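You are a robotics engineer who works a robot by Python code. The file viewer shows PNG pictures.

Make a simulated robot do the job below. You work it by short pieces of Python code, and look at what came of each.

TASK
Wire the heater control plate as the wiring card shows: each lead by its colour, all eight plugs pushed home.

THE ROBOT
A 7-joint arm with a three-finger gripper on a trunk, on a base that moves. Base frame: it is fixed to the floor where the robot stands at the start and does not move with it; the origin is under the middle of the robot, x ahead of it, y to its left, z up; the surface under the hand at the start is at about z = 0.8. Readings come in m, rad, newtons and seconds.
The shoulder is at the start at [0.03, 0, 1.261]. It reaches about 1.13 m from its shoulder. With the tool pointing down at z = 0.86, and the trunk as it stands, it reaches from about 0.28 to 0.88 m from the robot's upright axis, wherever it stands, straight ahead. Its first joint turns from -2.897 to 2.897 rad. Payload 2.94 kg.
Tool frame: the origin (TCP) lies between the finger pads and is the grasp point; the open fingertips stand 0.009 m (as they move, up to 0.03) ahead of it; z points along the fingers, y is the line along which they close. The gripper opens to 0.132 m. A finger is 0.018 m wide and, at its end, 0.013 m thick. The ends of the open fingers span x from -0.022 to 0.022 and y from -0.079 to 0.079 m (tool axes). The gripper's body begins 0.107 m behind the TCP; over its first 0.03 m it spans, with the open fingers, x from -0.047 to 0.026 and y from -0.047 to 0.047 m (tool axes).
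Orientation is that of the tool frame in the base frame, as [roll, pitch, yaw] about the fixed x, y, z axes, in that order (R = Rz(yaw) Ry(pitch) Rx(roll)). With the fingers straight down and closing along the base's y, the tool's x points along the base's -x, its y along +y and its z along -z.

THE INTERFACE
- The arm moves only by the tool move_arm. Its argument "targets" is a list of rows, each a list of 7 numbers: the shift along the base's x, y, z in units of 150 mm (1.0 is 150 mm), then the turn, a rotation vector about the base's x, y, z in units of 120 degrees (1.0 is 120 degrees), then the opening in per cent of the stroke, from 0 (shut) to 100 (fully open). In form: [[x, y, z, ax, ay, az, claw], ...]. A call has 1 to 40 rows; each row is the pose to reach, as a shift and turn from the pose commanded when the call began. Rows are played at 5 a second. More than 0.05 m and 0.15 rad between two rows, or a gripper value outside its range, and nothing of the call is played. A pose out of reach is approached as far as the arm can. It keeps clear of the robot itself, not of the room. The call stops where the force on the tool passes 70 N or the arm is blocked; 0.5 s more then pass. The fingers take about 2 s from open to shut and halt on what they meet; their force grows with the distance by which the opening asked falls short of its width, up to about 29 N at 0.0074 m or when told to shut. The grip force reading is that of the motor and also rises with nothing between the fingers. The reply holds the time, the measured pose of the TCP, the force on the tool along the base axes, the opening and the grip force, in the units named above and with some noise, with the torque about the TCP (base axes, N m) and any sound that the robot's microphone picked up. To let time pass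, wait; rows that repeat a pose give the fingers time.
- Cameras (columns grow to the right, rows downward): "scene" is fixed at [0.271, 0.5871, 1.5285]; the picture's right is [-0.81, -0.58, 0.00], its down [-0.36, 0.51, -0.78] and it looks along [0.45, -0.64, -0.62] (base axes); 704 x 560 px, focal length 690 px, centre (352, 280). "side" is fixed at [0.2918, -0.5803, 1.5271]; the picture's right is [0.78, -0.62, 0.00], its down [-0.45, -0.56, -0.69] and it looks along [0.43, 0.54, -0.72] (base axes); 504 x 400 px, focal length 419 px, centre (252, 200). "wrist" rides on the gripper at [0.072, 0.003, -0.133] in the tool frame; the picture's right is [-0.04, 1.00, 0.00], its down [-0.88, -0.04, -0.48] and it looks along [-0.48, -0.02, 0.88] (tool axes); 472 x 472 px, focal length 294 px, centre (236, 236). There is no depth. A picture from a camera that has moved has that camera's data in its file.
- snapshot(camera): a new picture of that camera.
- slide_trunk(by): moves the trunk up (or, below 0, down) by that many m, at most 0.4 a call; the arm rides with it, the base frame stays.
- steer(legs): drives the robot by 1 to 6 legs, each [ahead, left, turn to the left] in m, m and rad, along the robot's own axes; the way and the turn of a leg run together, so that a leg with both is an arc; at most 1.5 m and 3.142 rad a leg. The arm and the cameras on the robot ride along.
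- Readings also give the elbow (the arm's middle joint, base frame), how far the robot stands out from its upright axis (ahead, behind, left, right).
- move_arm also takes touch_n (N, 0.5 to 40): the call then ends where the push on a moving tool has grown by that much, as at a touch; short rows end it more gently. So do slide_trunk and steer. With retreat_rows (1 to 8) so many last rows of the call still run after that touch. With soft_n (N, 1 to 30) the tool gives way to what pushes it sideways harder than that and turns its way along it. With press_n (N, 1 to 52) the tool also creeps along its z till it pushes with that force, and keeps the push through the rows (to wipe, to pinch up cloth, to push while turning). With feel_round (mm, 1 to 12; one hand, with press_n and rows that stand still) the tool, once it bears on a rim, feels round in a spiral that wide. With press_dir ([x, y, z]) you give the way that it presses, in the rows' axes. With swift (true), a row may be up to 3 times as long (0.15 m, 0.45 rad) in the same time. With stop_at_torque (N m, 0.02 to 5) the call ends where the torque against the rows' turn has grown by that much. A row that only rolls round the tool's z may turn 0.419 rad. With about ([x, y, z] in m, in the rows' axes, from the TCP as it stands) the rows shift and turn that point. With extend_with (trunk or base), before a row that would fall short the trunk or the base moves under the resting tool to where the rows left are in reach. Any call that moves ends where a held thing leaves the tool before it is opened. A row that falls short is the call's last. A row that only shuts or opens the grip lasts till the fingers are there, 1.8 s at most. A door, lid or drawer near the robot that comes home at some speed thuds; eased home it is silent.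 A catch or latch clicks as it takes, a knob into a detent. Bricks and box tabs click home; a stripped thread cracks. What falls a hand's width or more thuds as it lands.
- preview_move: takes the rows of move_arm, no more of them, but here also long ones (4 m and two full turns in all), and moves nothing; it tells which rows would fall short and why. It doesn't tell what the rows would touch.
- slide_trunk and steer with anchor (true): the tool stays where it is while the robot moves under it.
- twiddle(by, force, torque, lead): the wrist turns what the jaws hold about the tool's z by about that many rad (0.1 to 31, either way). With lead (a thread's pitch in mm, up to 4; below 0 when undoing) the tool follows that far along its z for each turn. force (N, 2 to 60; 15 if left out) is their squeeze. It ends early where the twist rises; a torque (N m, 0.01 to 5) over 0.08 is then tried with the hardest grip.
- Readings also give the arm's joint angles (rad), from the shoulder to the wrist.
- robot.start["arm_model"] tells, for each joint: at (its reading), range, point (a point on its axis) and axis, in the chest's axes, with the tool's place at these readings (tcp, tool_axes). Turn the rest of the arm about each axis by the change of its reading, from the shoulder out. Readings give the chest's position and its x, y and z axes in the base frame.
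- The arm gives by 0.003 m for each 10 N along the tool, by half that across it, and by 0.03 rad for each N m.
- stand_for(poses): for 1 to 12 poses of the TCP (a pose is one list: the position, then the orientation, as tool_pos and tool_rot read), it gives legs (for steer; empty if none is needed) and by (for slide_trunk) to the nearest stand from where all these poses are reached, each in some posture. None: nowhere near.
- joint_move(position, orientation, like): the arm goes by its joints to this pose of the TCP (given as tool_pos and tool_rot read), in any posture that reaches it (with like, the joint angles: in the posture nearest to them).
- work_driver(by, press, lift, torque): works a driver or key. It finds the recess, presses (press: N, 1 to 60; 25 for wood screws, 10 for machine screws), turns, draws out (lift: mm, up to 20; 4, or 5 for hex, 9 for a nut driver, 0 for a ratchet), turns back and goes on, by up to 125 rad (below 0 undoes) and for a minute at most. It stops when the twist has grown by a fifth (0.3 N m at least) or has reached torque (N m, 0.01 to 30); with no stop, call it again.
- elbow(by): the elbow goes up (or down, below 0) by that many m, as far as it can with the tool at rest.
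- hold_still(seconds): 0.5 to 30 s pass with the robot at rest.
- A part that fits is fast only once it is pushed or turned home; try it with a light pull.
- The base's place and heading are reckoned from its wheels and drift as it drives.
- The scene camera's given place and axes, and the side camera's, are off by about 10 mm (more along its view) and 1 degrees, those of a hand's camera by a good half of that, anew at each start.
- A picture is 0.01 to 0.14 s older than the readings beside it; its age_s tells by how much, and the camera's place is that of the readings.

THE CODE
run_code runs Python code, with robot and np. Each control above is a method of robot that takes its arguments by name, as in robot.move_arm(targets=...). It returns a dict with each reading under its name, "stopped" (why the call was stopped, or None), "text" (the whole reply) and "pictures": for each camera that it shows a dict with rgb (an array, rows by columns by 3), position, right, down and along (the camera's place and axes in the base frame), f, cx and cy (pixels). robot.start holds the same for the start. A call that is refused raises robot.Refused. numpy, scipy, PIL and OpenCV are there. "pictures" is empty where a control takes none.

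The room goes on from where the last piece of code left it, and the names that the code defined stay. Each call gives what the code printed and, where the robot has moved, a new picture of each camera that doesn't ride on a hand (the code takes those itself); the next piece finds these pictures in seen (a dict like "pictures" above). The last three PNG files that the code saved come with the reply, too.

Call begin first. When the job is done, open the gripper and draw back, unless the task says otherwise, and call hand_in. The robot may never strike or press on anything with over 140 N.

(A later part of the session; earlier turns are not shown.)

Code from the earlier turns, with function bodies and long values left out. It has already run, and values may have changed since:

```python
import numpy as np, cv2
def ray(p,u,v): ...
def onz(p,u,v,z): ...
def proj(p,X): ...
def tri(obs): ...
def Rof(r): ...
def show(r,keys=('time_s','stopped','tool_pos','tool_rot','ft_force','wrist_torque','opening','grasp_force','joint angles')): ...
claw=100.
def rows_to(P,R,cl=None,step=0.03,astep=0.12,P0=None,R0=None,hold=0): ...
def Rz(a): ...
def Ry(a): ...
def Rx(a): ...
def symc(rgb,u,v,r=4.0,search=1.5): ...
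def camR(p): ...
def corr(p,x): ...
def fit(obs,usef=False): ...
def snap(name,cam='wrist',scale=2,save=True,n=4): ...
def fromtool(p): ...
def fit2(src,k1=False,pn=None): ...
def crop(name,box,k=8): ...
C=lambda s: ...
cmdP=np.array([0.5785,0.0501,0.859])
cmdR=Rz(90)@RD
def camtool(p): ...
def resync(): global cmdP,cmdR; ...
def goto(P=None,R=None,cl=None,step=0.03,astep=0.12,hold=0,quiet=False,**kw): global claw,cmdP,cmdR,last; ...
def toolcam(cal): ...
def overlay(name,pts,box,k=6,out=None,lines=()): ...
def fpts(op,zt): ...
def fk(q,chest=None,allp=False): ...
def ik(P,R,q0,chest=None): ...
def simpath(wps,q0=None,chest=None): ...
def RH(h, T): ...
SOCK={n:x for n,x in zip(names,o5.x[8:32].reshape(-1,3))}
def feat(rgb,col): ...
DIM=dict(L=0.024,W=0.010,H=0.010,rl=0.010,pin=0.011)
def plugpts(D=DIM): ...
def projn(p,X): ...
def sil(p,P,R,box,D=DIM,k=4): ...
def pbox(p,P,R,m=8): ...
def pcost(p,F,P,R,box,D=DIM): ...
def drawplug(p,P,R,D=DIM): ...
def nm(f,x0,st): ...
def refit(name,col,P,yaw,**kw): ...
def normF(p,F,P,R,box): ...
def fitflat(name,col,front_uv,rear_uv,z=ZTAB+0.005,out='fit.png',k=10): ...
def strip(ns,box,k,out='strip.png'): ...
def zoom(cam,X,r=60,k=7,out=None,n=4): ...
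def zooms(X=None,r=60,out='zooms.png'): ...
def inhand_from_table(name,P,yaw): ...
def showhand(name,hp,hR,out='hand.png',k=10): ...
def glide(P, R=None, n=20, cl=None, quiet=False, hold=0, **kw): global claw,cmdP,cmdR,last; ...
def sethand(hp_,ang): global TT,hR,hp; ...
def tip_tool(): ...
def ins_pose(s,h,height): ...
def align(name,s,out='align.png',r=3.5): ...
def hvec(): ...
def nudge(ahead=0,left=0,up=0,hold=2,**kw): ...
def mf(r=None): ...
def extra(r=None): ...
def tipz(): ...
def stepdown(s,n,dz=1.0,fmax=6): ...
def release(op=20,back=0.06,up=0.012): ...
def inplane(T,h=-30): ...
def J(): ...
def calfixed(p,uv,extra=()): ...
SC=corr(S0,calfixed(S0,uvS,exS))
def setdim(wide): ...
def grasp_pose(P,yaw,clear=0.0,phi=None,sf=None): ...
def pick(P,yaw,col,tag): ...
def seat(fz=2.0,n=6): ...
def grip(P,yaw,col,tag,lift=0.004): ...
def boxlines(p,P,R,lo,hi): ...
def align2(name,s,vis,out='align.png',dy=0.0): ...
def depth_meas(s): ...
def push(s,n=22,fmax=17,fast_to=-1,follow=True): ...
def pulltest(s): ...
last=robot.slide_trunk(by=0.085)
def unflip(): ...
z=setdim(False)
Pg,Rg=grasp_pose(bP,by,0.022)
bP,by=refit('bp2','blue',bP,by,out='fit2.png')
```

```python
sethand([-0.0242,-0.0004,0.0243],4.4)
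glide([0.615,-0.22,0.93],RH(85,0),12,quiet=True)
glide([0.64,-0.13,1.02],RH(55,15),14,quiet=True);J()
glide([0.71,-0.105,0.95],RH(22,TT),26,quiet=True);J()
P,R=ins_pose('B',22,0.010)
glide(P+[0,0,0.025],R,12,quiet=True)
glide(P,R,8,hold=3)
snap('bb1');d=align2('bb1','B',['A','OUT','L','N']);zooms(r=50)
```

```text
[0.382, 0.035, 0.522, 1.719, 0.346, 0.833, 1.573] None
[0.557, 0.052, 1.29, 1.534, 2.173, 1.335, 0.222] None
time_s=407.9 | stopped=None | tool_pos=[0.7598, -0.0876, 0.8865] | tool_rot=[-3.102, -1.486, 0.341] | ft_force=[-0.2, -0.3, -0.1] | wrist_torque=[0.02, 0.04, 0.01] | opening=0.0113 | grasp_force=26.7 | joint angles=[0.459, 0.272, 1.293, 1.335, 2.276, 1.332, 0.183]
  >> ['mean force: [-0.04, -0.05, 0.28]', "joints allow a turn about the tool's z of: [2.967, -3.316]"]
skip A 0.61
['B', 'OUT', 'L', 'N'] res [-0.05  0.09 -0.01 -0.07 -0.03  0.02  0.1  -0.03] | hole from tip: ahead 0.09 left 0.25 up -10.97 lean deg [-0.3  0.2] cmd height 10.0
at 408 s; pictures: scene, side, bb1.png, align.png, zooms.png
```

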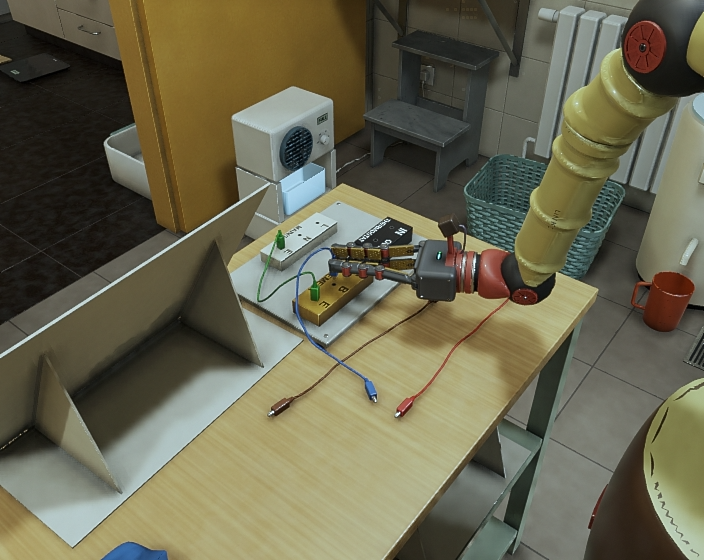

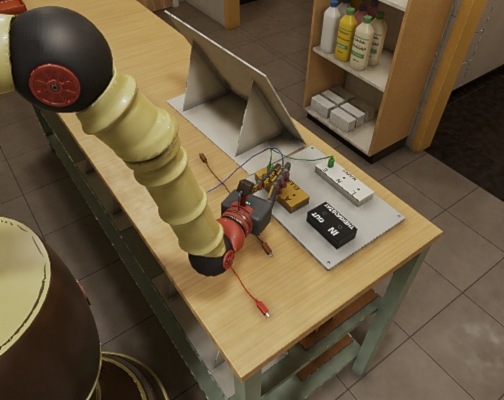

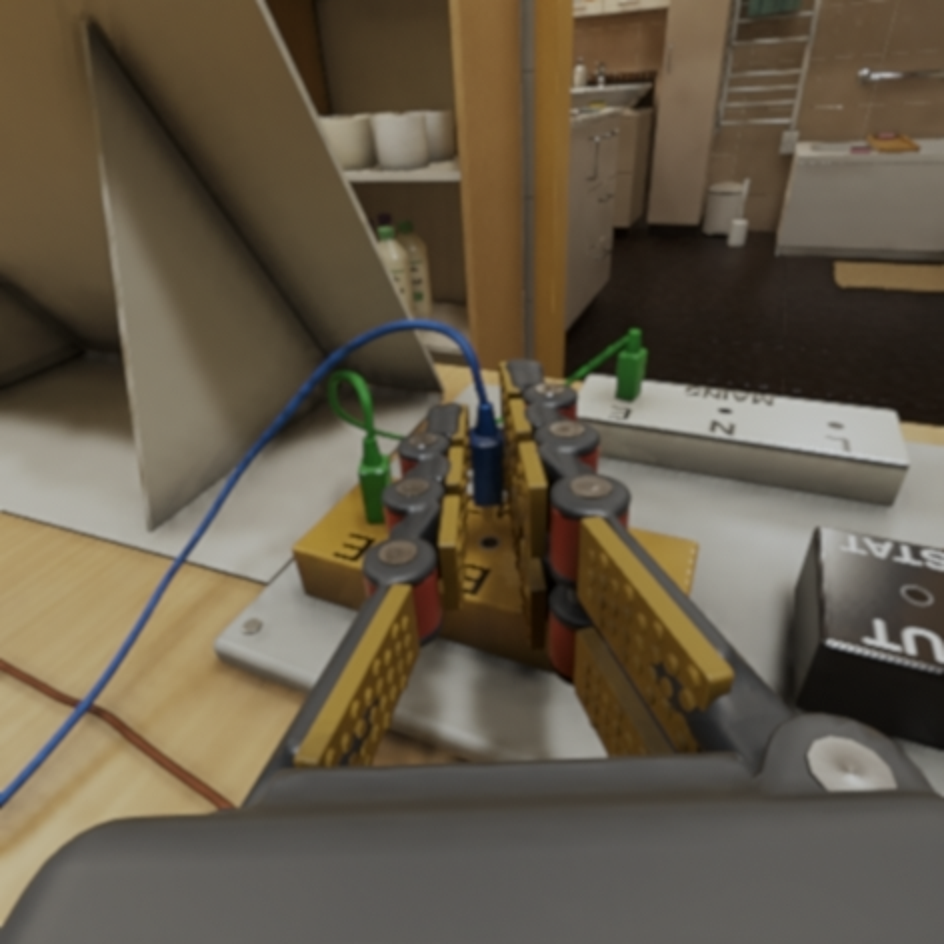

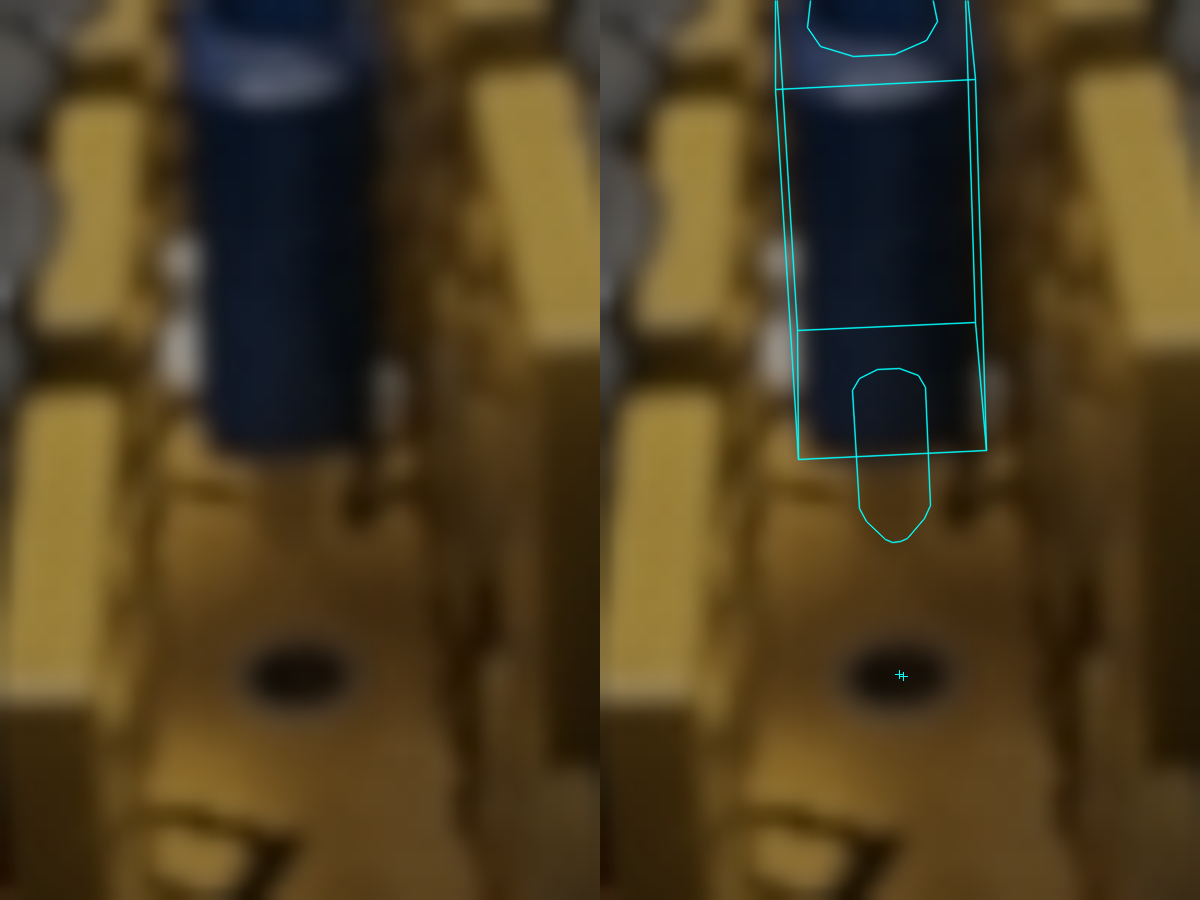

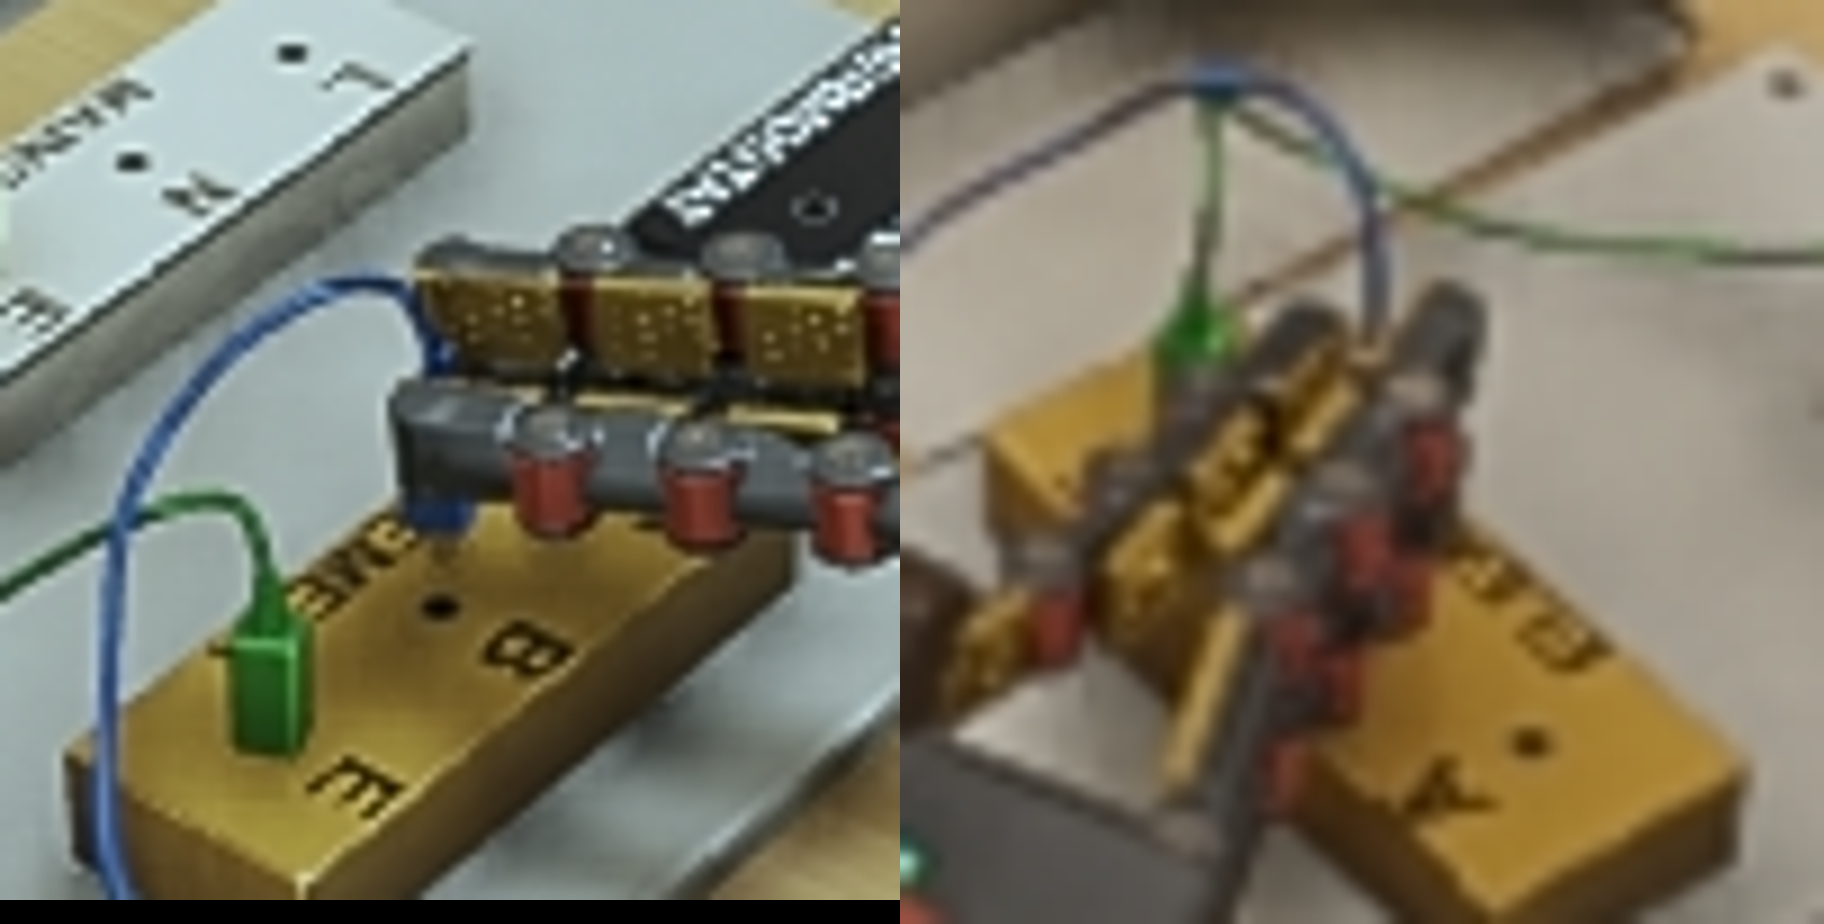

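```python
nudge(0.3,0.1,-5,hold=3);snap('bb2',save=False);d=align2('bb2','B',['OUT','L','N'],out=None)
nudge(np.clip(d[0]+0.2,-1,1),np.clip(d[1],-1,1),0)
ok=push('B');print(ok)
if ok: pulltest('B');release(op=18,back=0.06,up=0.012)
snap('br1');zooms(SOCK['B']+[0,0,0.02],r=60)
```

```text
['B', 'OUT', 'L', 'N'] res [-0.06  0.02  0.   -0.06 -0.06  0.01  0.14  0.03] | hole from tip: ahead -0.59 left 0.12 up -6.41 lean deg [-0.4  0.2] cmd height 5.0
cmd 0.0 meas -0.9 F [ 0.1 -0.1  0. ] 0.0113 []
cmd 1.0 meas 1.2 F [1.2 0.  0.5] 0.0113 []
cmd 2.0 meas 1.1 F [3.  0.9 1.6] 0.0113 []
cmd 3.0 meas 2.7 F [2.1 0.4 2. ] 0.0113 []
cmd 4.0 meas 3.1 F [1.7 0.  2.8] 0.0113 []
cmd 5.0 meas 2.9 F [1.3 0.7 3.8] 0.0113 []
cmd 6.0 meas 4.1 F [1.2 0.8 3.8] 0.0113 []
cmd 7.0 meas 4.4 F [0.5 1.3 4.8] 0.0113 []
cmd 8.0 meas 4.4 F [0.1 1.  6.4] 0.0113 []
cmd 9.0 meas 5.3 F [-0.2  1.8  8.2] 0.0113 []
cmd 10.0 meas 5.7 F [-2.5  1.6  9.1] 0.0113 []
cmd 11.0 meas 6.3 F [-1.   0.4 10.2] 0.0113 []
cmd 12.0 meas 7.2 F [-0.3  2.   8. ] 0.0113 []
cmd 13.0 meas 7.5 F [0.6 0.2 7.7] 0.0113 []
cmd 14.0 meas 10.5 F [ 0.5 -0.6  7.9] 0.0113 ['heard: snap']
cmd 15.0 meas 10.8 F [-0.1  1.5  8.8] 0.0113 []
cmd 16.0 meas 10.8 F [-0.5  0.5 11.5] 0.0113 []
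RESYNC off 0.0065
time_s=431.4 | stopped=None | tool_pos=[0.7589, -0.0874, 0.865] | tool_rot=[3.141, -1.503, 0.378] | ft_force=[-4.1, -0.9, 14.9] | wrist_torque=[0.06, -0.23, -0.01] | opening=0.0113 | grasp_force=26.9 | joint angles=[0.457, 0.344, 1.302, 1.281, 2.285, 1.361, 0.162]
  >> ['mean force: [-2.6, -1.18, 14.54]', "joints allow a turn about the tool's z of: [2.967, -3.142]"]
cmd 10.3 meas 10.8 F [-2.9 -0.1 14.5] 0.0113 []
True
RESYNC off 0.0065
time_s=436.9 | stopped=None | tool_pos=[0.7592, -0.0872, 0.8653] | tool_rot=[-3.14, -1.49, 0.378] | ft_force=[3.1, -1.1, -0.5] | wrist_torque=[-0.1, -0.11, -0.05] | opening=0.0113 | grasp_force=26.6 | joint angles=[0.457, 0.326, 1.302, 1.297, 2.285, 1.351, 0.161]
  >> ['mean force: [2.75, -1.59, -0.19]', "joints allow a turn about the tool's z of: [2.967, -3.142]"]
cmd 10.0 meas 10.8 F [ 2.  -2.5 -0.2] []
cmd 9.2 meas 10.8 F [ 2.6 -3.  -0.5] []
cmd 8.4 meas 10.7 F [ 3.1 -3.1 -2.5] []
unloaded [ 4.03 -1.5  -1.17]
opened 0.0241 [ 0.92 -0.27 -0.08] []
time_s=444.4 | stopped=None | tool_pos=[0.7044, -0.1093, 0.8803] | tool_rot=[-3.044, -1.487, 0.285] | ft_force=[0.4, 0.2, 0.9] | wrist_torque=[-0.02, 0.0, 0.02] | opening=0.0241 | grasp_force=0.0 | joint angles=[0.574, 0.234, 1.33, 1.41, 2.168, 1.396, 0.145]
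  >> ['mean force: [-0.3, 0.04, -0.11]', "joints allow a turn about the tool's z of: [2.967, -3.142]"]
at 444 s; pictures: scene, side, br1.png, zooms.png
```

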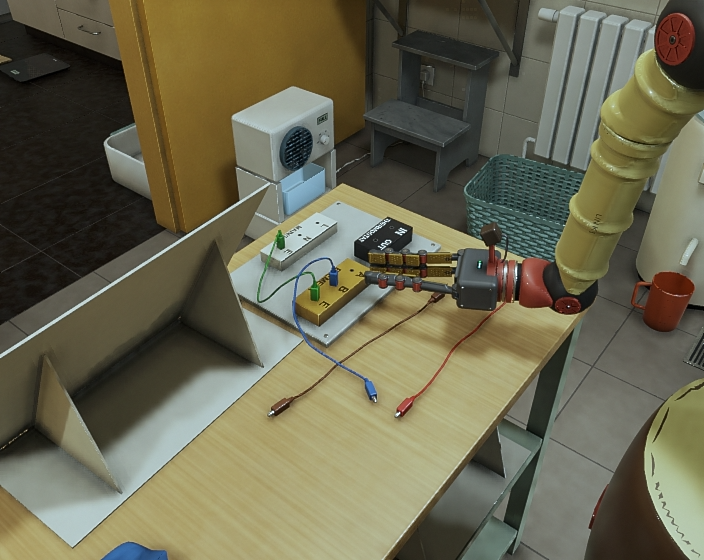

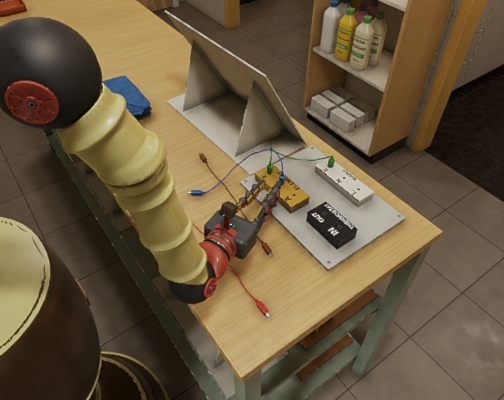

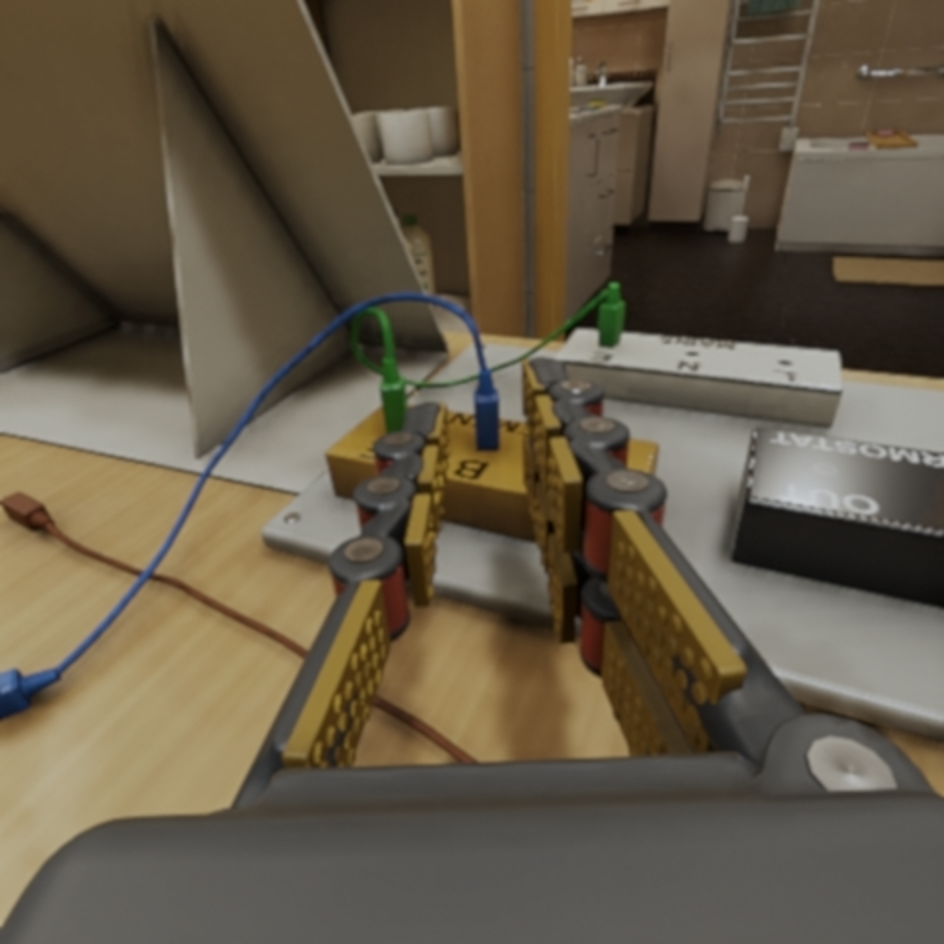

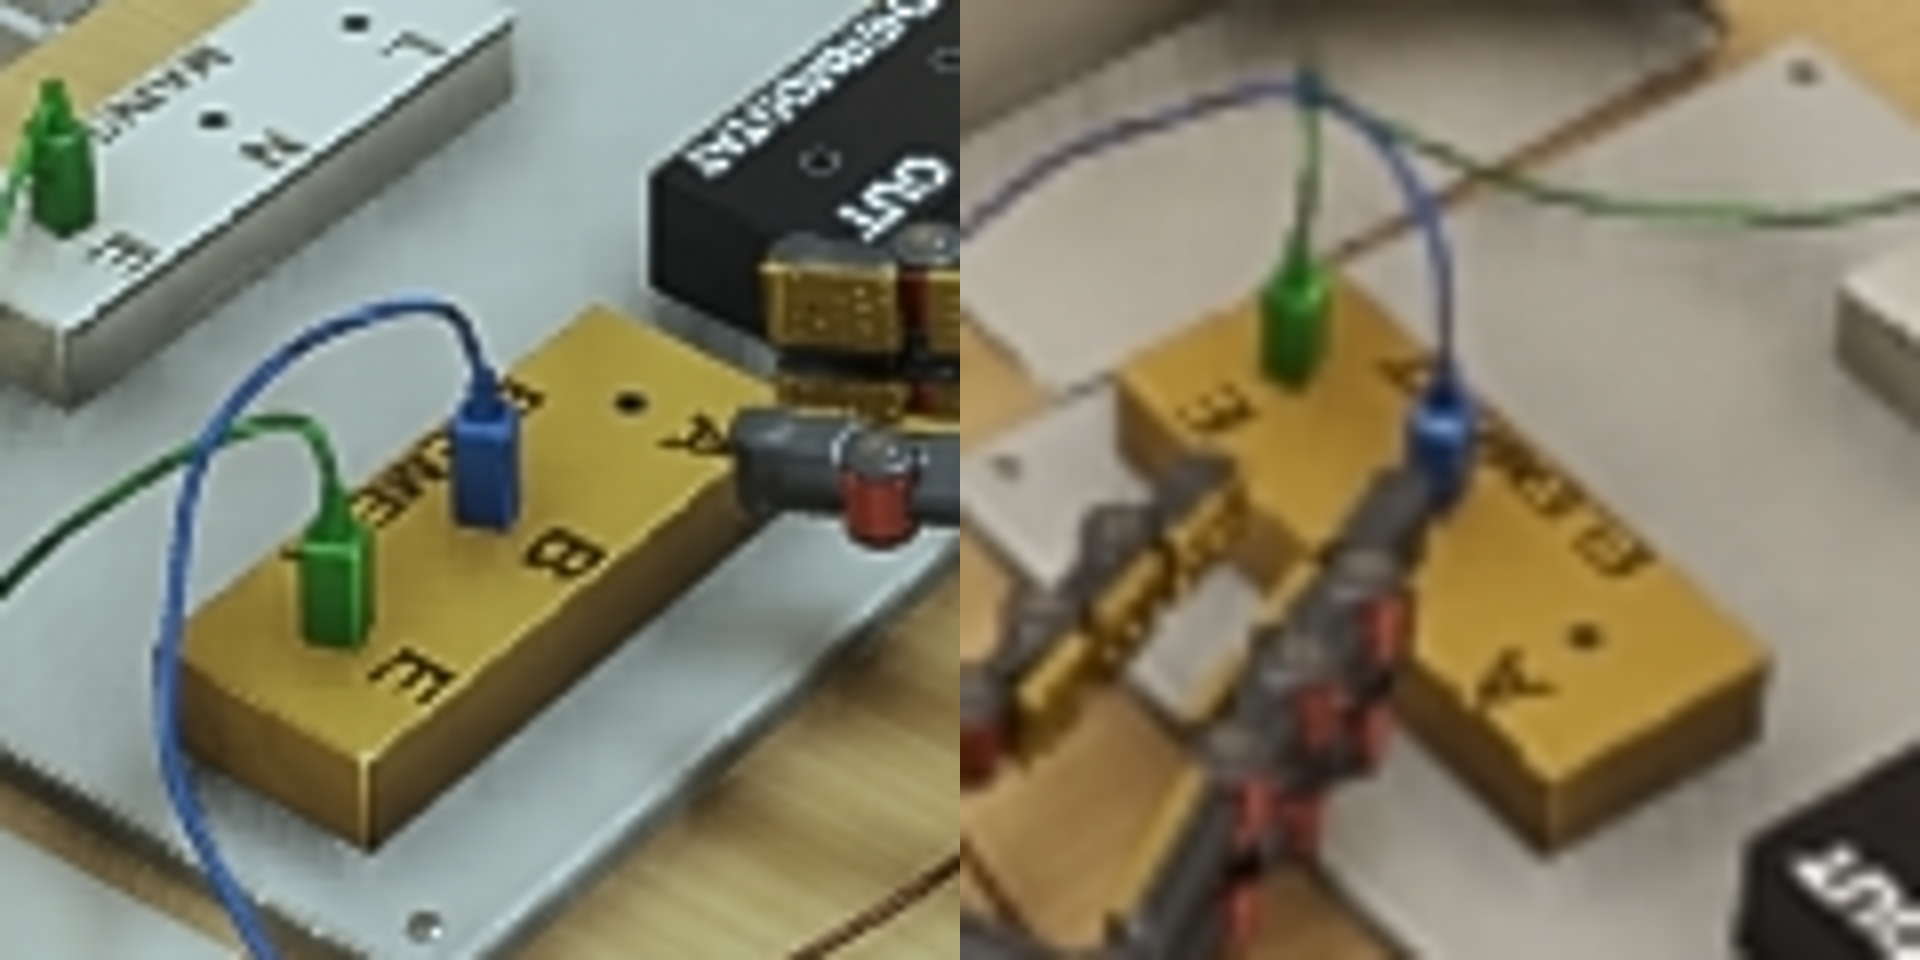

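```python
def goto(P=None,R=None,cl=None,step=0.03,astep=0.12,hold=0,quiet=False,**kw):
    global last,claw,cmdP,cmdR
    P=cmdP if P is None else np.array(P,float);R=cmdR if R is None else R
    rows=rows_to(P,R,cl,step,astep,P0=cmdP,R0=cmdR,hold=hold)
    assert len(rows)<=40,len(rows)
    last=robot.move_arm(targets=rows,**kw)
    if cl is not None: claw=cl
    cmdP,cmdR=P.copy(),R.copy()
    off=np.linalg.norm(np.array(last['tool_pos'])-P);bad=off>0.006+0.0005*np.linalg.norm(last['ft_force'])
    if last['stopped'] or bad: resync();print('RESYNC off',round(off,4))
    if not quiet or last['stopped'] or bad: show(last)
    return last
resync()
a=onz(SC,374.5,399,0.806);b=onz(SC,369,383,0.806);h=np.degrees(np.arctan2(*(b-a)[1::-1]));print(a,b,h)
goto([0.68,-0.12,0.99],RH(25,70),quiet=True);J()
goto([0.62,-0.10,1.0],RH(35,0),quiet=True);J()
goto([0.59,-0.06,1.0],RH(150,0),quiet=True)
goto([0.59,-0.02,1.0],RH(260,0),cl=32,quiet=True)
goto([b[0]-0.004,b[1]+0.004,0.885],RH(h,-3),hold=3);snap('bq1')
```

```text
[0.6103 0.06   0.806 ] [0.6333 0.0397 0.806 ] -41.426732291845006
[0.621, -0.122, 1.093, 1.742, 1.908, 1.044, 0.429] None
[0.208, 0.173, 0.265, 1.913, 0.003, 0.782, 2.316] None
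time_s=459.0 | stopped=None | tool_pos=[0.6278, 0.0433, 0.885] | tool_rot=[3.138, 0.052, -0.723] | ft_force=[1.0, 0.5, 1.0] | wrist_torque=[0.01, 0.0, 0.01] | opening=0.0418 | grasp_force=0.0 | joint angles=[-0.063, 0.307, 0.421, 1.838, 0.061, 0.613, -2.405]
  >> ['mean force: [-0.03, 0.1, 0.06]', "joints allow a turn about the tool's z of: [5.411, -0.524]"]
at 459 s; pictures: scene, side, bq1.png
```

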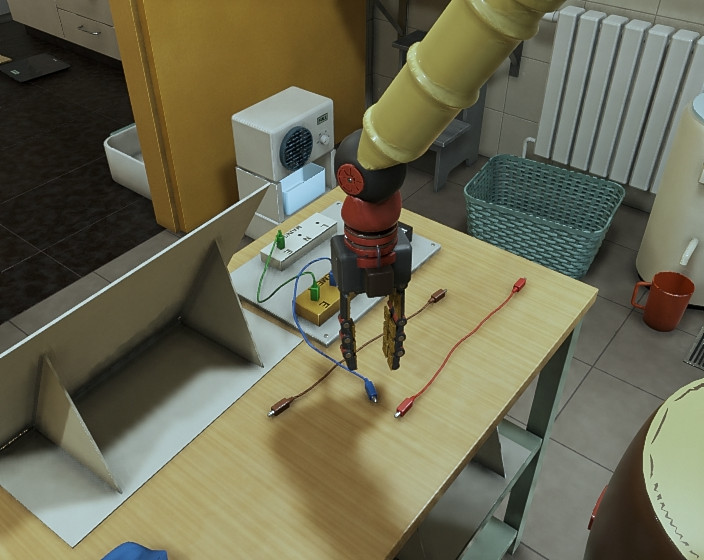

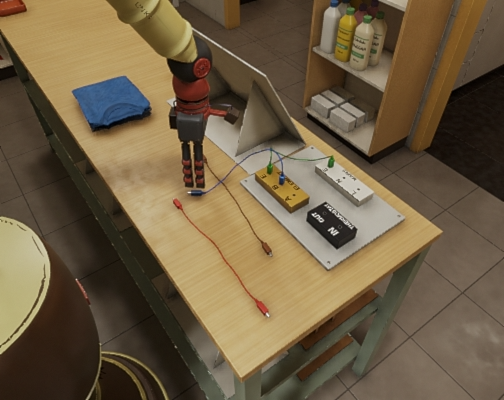

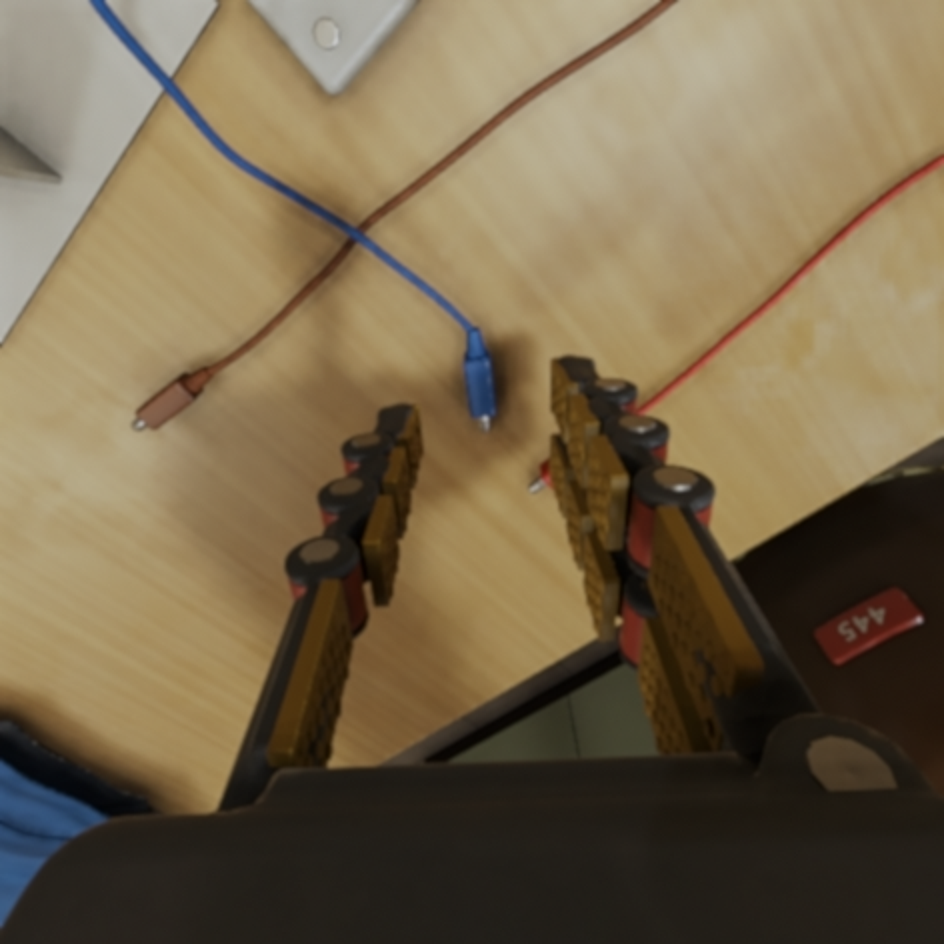

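```python
z=setdim(False);PHI=4.5;SF=0.0225
bP,by=fitflat('bq1','blue',(241,209),(238,180),z=z,out=None)
Pg,Rg=grasp_pose(bP,by,0.022)
goto(Pg,Rg,cl=21,hold=4,quiet=True);snap('bq2',save=False);bP,by=refit('bq2','blue',bP,by,out='fit2.png')
pick(bP,by,'blue','bq');crop('bqa',(200,165,290,285),8).save('pick.png')
```

```text
bq1 blue front [0.6139 0.0566 0.8069] yaw 143.2 cost 0.045
bq2 blue front [0.6135 0.0552 0.8069] yaw 142.7 cost 0.055
RESYNC off 0.004
time_s=463.6 | stopped=stopped in row 10: the force on the tool changed by as much as was asked; the commanded pose now lies on the row's line, as far along as the tool got | tool_pos=[0.632, 0.0393, 0.8295] | tool_rot=[3.136, 0.078, -0.644] | ft_force=[0.1, -0.8, 2.3] | wrist_torque=[-0.07, -0.01, 0.01] | opening=0.0188 | grasp_force=0.0 | joint angles=[-0.049, 0.405, 0.463, 1.785, 0.089, 0.546, -2.522]
  >> ["joints allow a turn about the tool's z of: [5.411, -0.349]", "stopped in row 10: the force on the tool changed by as much as was asked; the commanded pose now lies on the row's line, as far along as the tool got"]
touch at [0.6307 0.0393 0.8302] expected 0.8298407102504203
at 464 s; pictures: scene, side, fit2.png, pick.png
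```

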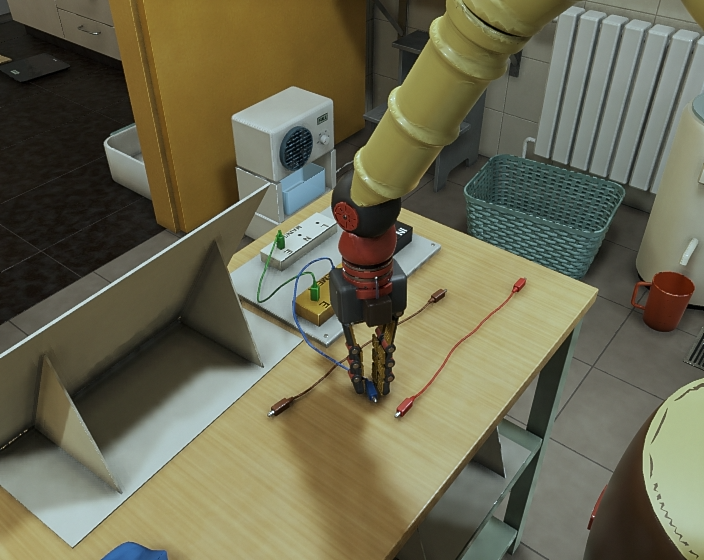

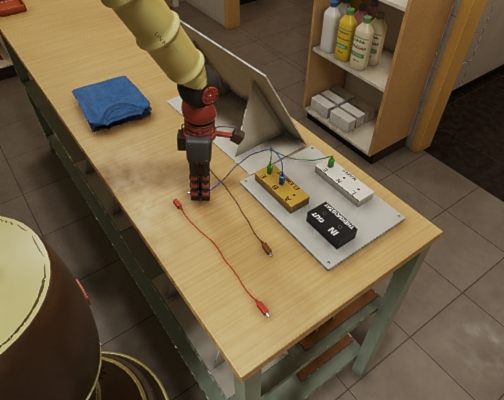

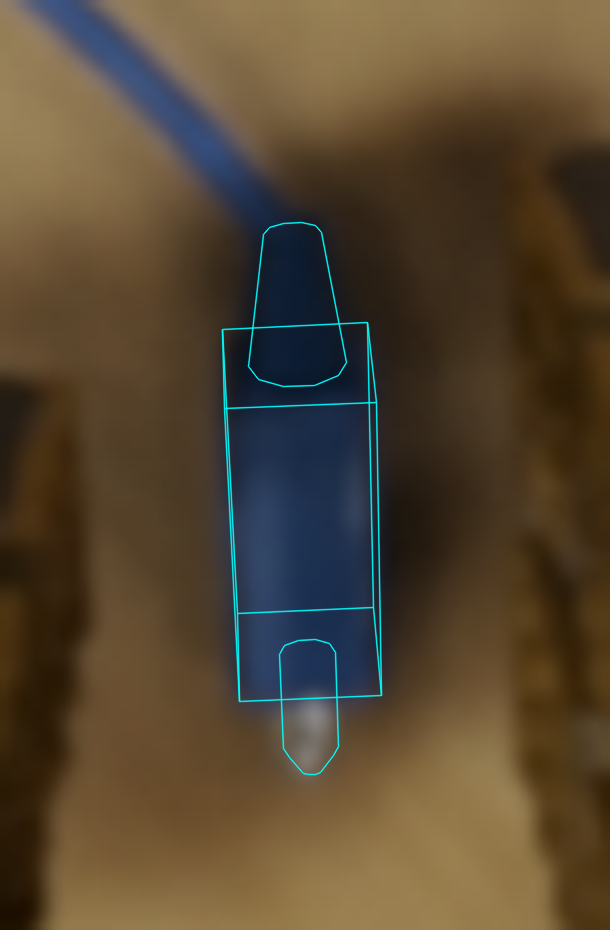

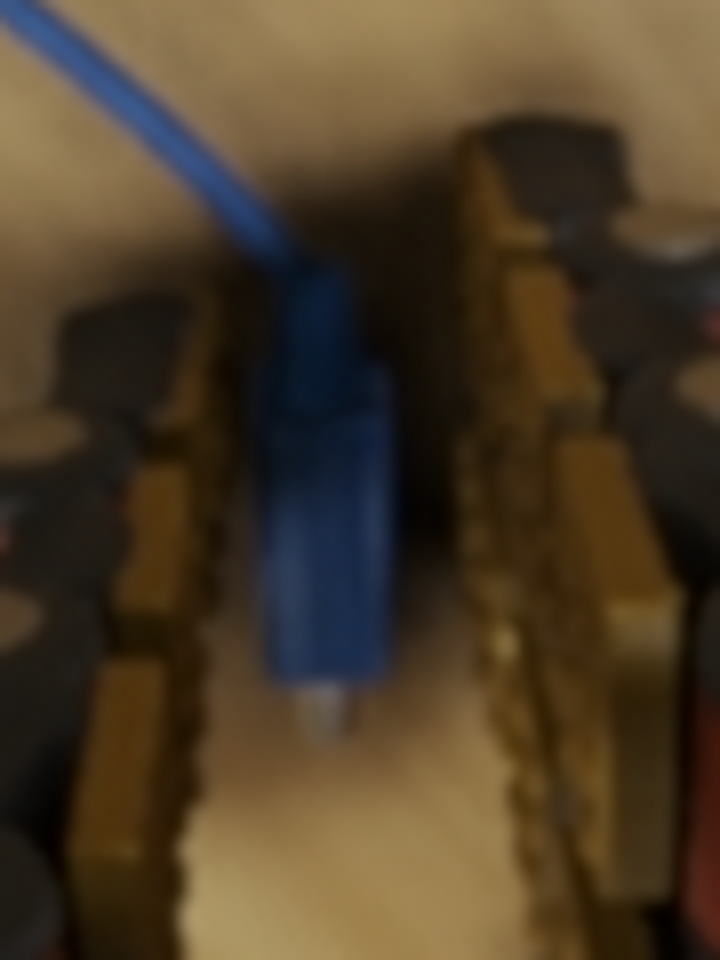

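```python
goto(cmdP+[0,0,0.001],quiet=True,hold=1)
goto(cmdP-Rz(by)@[0.0022,0,0]-cmdR[:,1]*0.0012,quiet=True,hold=2)
goto(cl=(DIM['W']+0.004)/0.132*100,hold=4,quiet=True);print(last['opening'],mf())
seat(1.2,8)
grip(bP,by,'blue','bq',0.010)
```

```text
0.015 [ 0.17 -0.11  0.08]
seated [0.6332 0.039  0.8287] [0.6347, 0.0397, 0.8291] [-0.14 -0.92  1.74] 0.015
0.0112 15.2 [-0.18 -0.21  1.72]
0.0107 26.8 [-0.38 -0.73  1.89]
bqb blue front [0.6137 0.0561 0.8069] yaw 141.8 cost 0.087
in hand [-0.0238 -0.0004  0.0235] 4.329035700360588 -0.020174409519438777
0.0107 26.6 []
at 478 s; pictures: scene, side, hand.png
```

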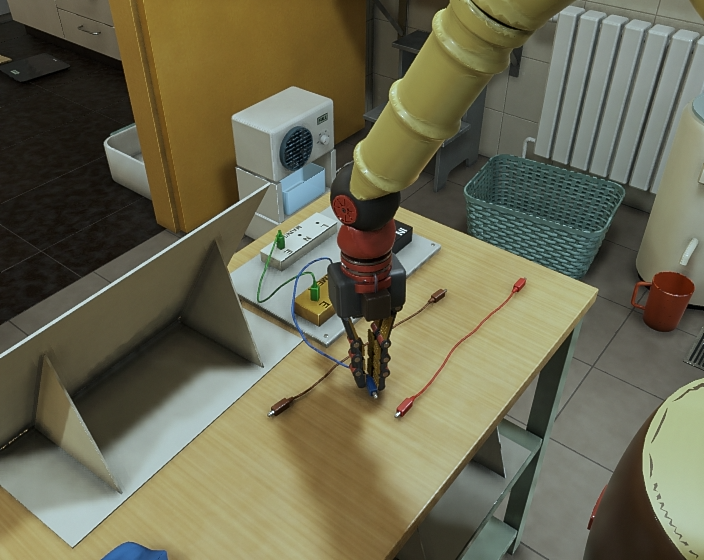

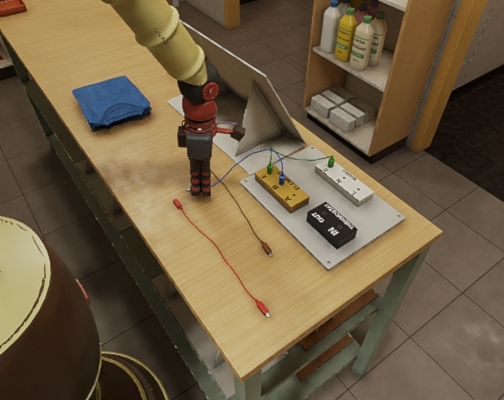

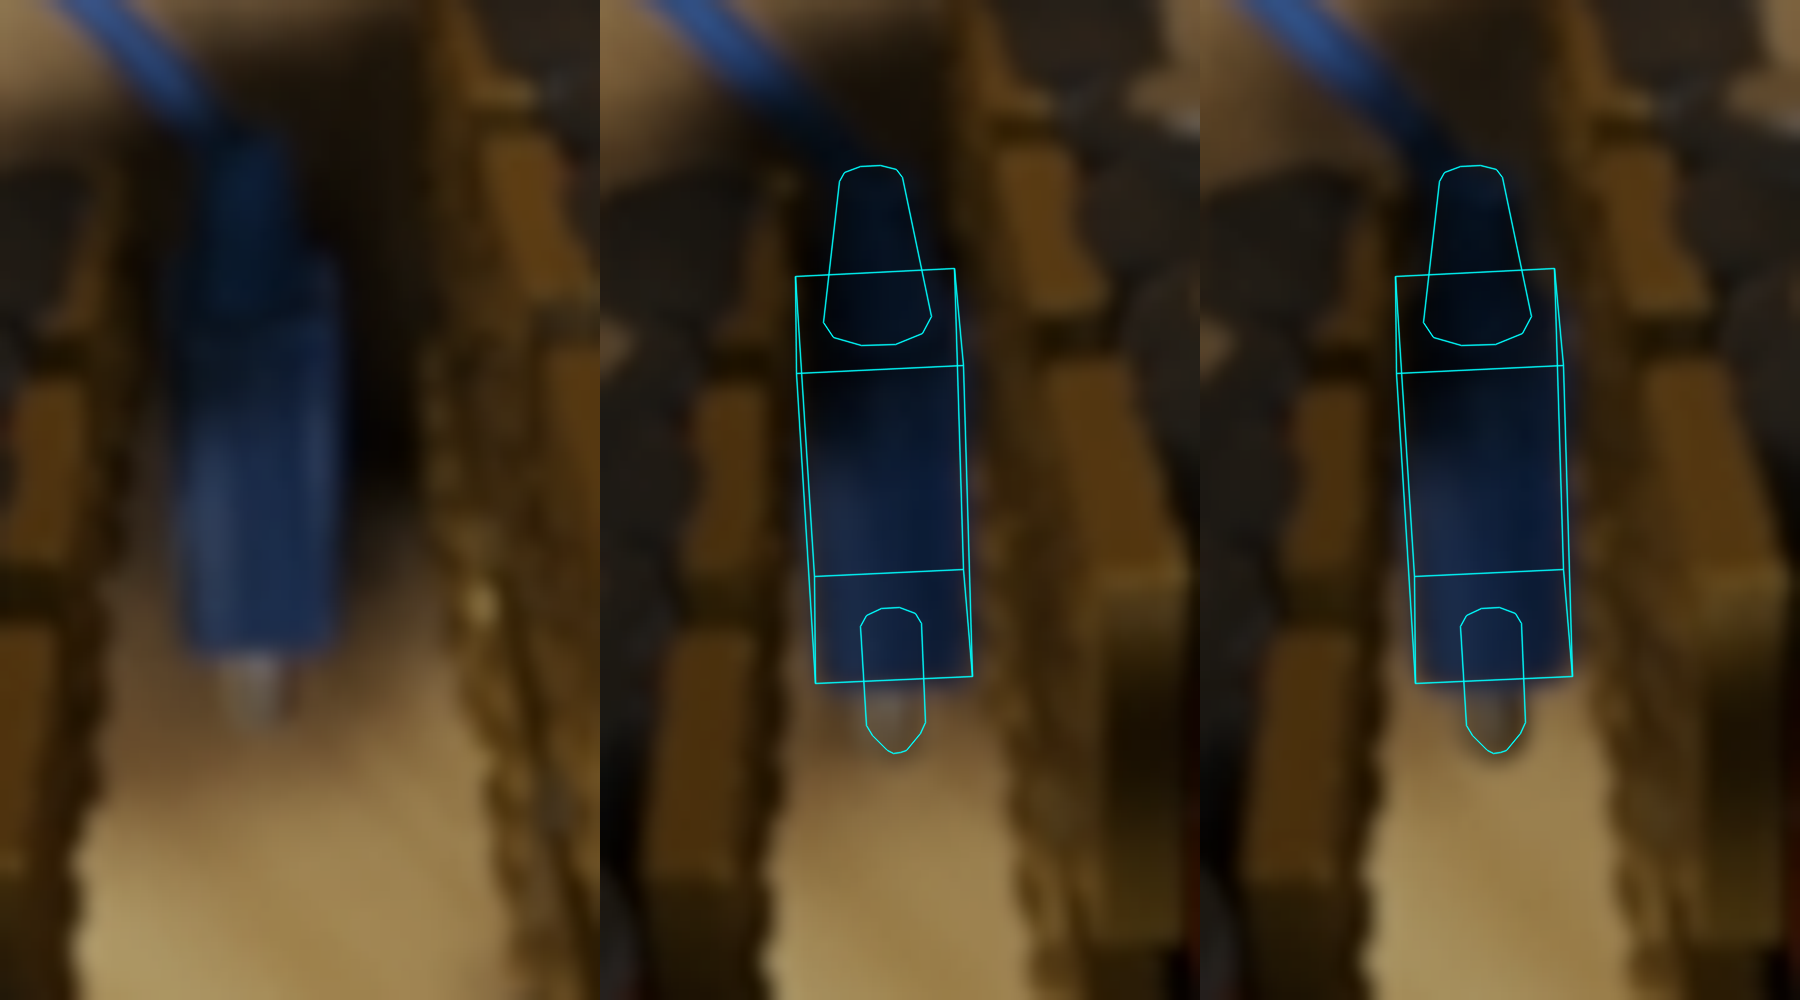

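```python
sethand([-0.0246,-0.0004,0.0239],4.4)
glide([0.645,0.01,0.94],RH(-38,-3),12,quiet=True);J()
glide([0.66,-0.06,1.04],inplane(0),14,quiet=True);J()
goto([0.66,-0.06,1.04],inplane(25),quiet=True);J()
goto([0.66,-0.06,1.04],inplane(84),quiet=True);J()
glide([0.74,-0.13,1.09],Rz(40)@inplane(84),16);J()
zooms([0.79,-0.07,0.95],r=100)
```

```text
[0.003, 0.258, 0.377, 1.803, 0.054, 0.74, -2.519] None
[0.12, 0.176, 0.29, 1.754, 0.007, 0.918, -2.733] None
[0.119, -0.072, 0.407, 2.021, 0.014, 0.34, -2.742] None
[0.12, -0.581, 1.227, 2.032, -0.009, -1.002, -2.723] None
time_s=492.6 | stopped=None | tool_pos=[0.7417, -0.1293, 1.0912] | tool_rot=[-1.825, -1.143, -0.755] | ft_force=[-0.2, 1.3, 0.0] | wrist_torque=[-0.02, 0.0, -0.08] | opening=0.0114 | grasp_force=27.0 | joint angles=[0.623, -0.106, 1.002, 1.545, -1.351, -1.258, -2.044]
  >> ["joints allow a turn about the tool's z of: [5.236, -1.047]"]
[0.623, -0.106, 1.002, 1.545, -1.351, -1.258, -2.044] None
at 493 s; pictures: scene, side, zooms.png
```

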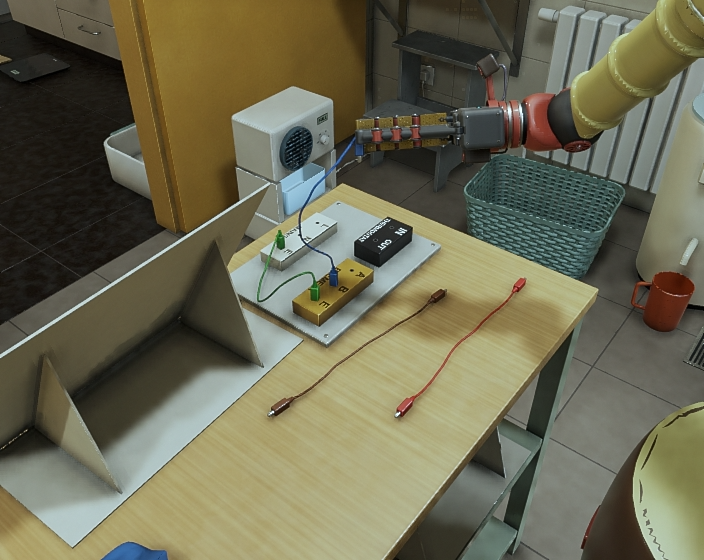

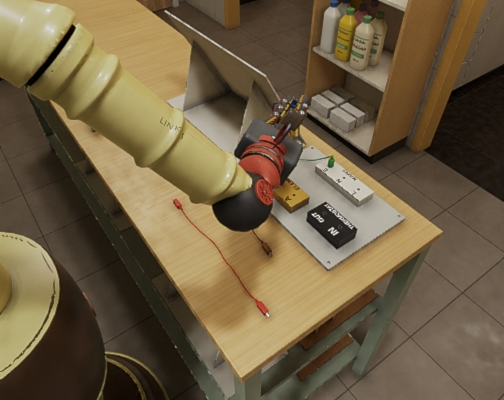

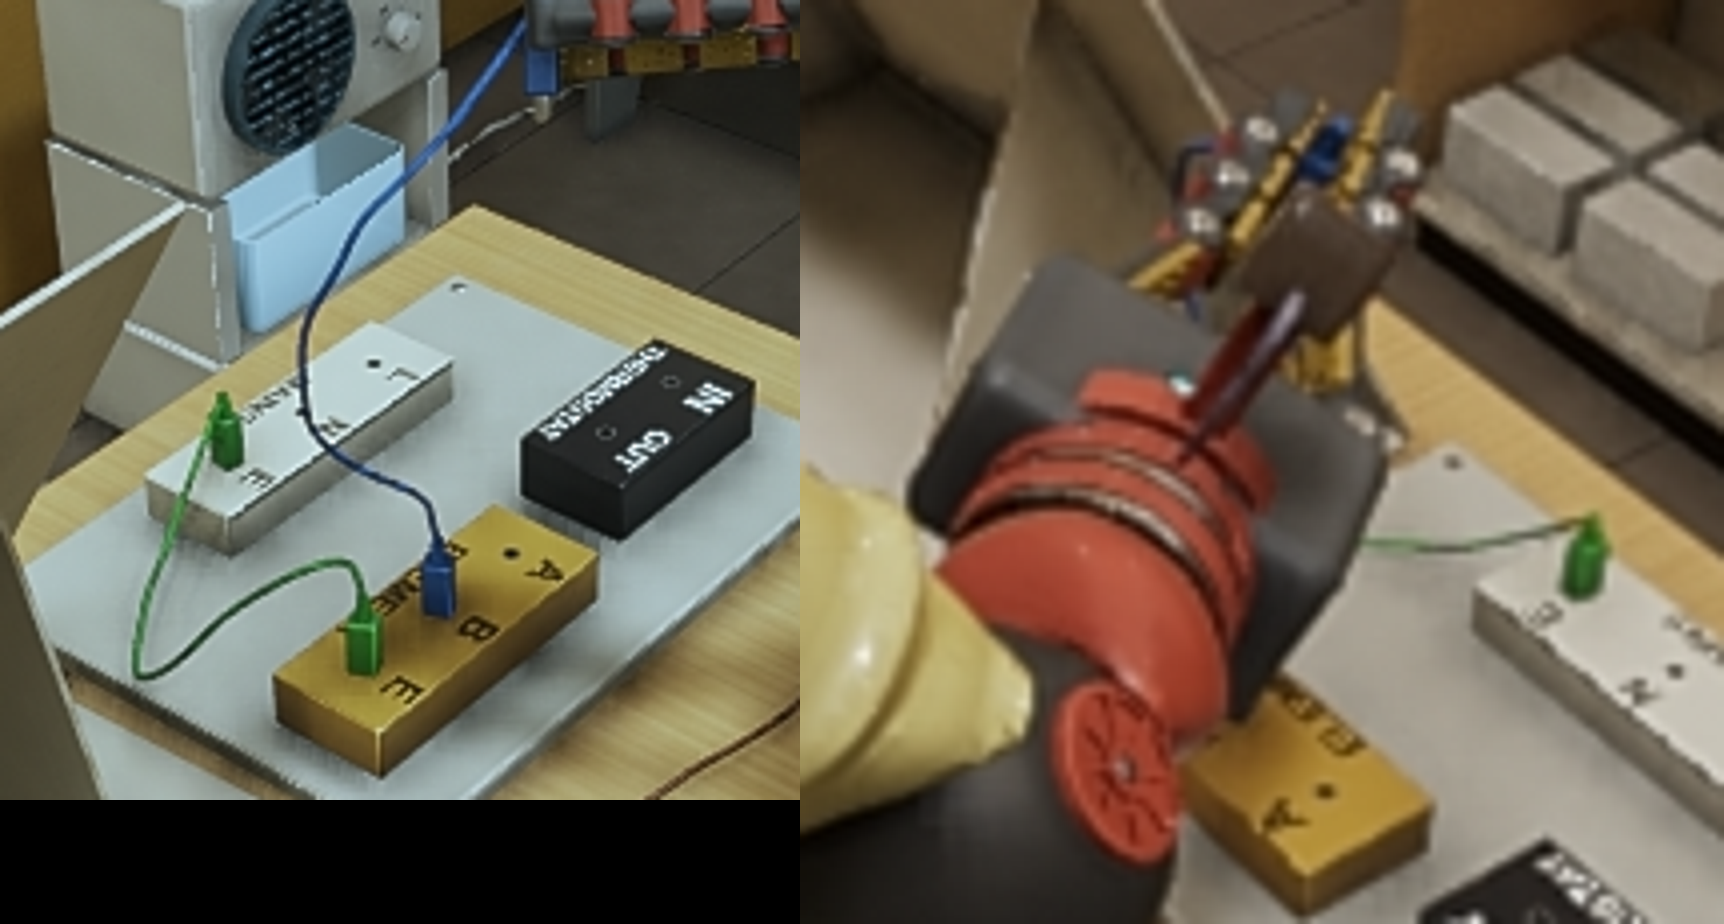

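```python
glide([0.80,-0.16,1.06],RH(45,TT),12,quiet=True);J()
glide([0.89,-0.18,1.03],RH(70,TT),16,quiet=True);J()
last=robot.slide_trunk(by=1.02-last['chest position'][2]);resync();print(last['chest position'],cmdP)
P,R=ins_pose('N',75,0.010)
glide(P+[0,0,0.025],R,12,quiet=True)
glide(P,R,8,hold=3)
snap('bc1');d=align2('bc1','N',['L','A','OUT']);zooms(r=50)
```

```text
[0.63, 0.211, 0.972, 1.166, -1.511, -1.408, -2.347] None
[0.574, 0.906, 0.557, 0.564, -1.738, -1.738, -2.046] None
[0.1051, -0.0016, 1.0222] [ 0.8915 -0.1787  0.9738]
time_s=506.8 | stopped=None | tool_pos=[0.9068, -0.1753, 0.8838] | tool_rot=[-3.07, -1.495, 1.243] | ft_force=[0.1, 0.1, 0.1] | wrist_torque=[0.02, 0.01, -0.03] | opening=0.0114 | grasp_force=28.0 | joint angles=[0.553, 1.25, 0.387, 0.347, -1.763, -1.806, -2.019]
  >> ['mean force: [-0.18, -0.19, -0.13]', "joints allow a turn about the tool's z of: [5.061, -1.047]"]
skip L 1.18
['N', 'A', 'OUT'] res [ 0.01 -0.02  0.05  0.05 -0.04 -0.03] | hole from tip: ahead -0.92 left -0.20 up -9.90 lean deg [0.1 0.3] cmd height 10.0
at 507 s; pictures: scene, side, bc1.png, align.png, zooms.png
```

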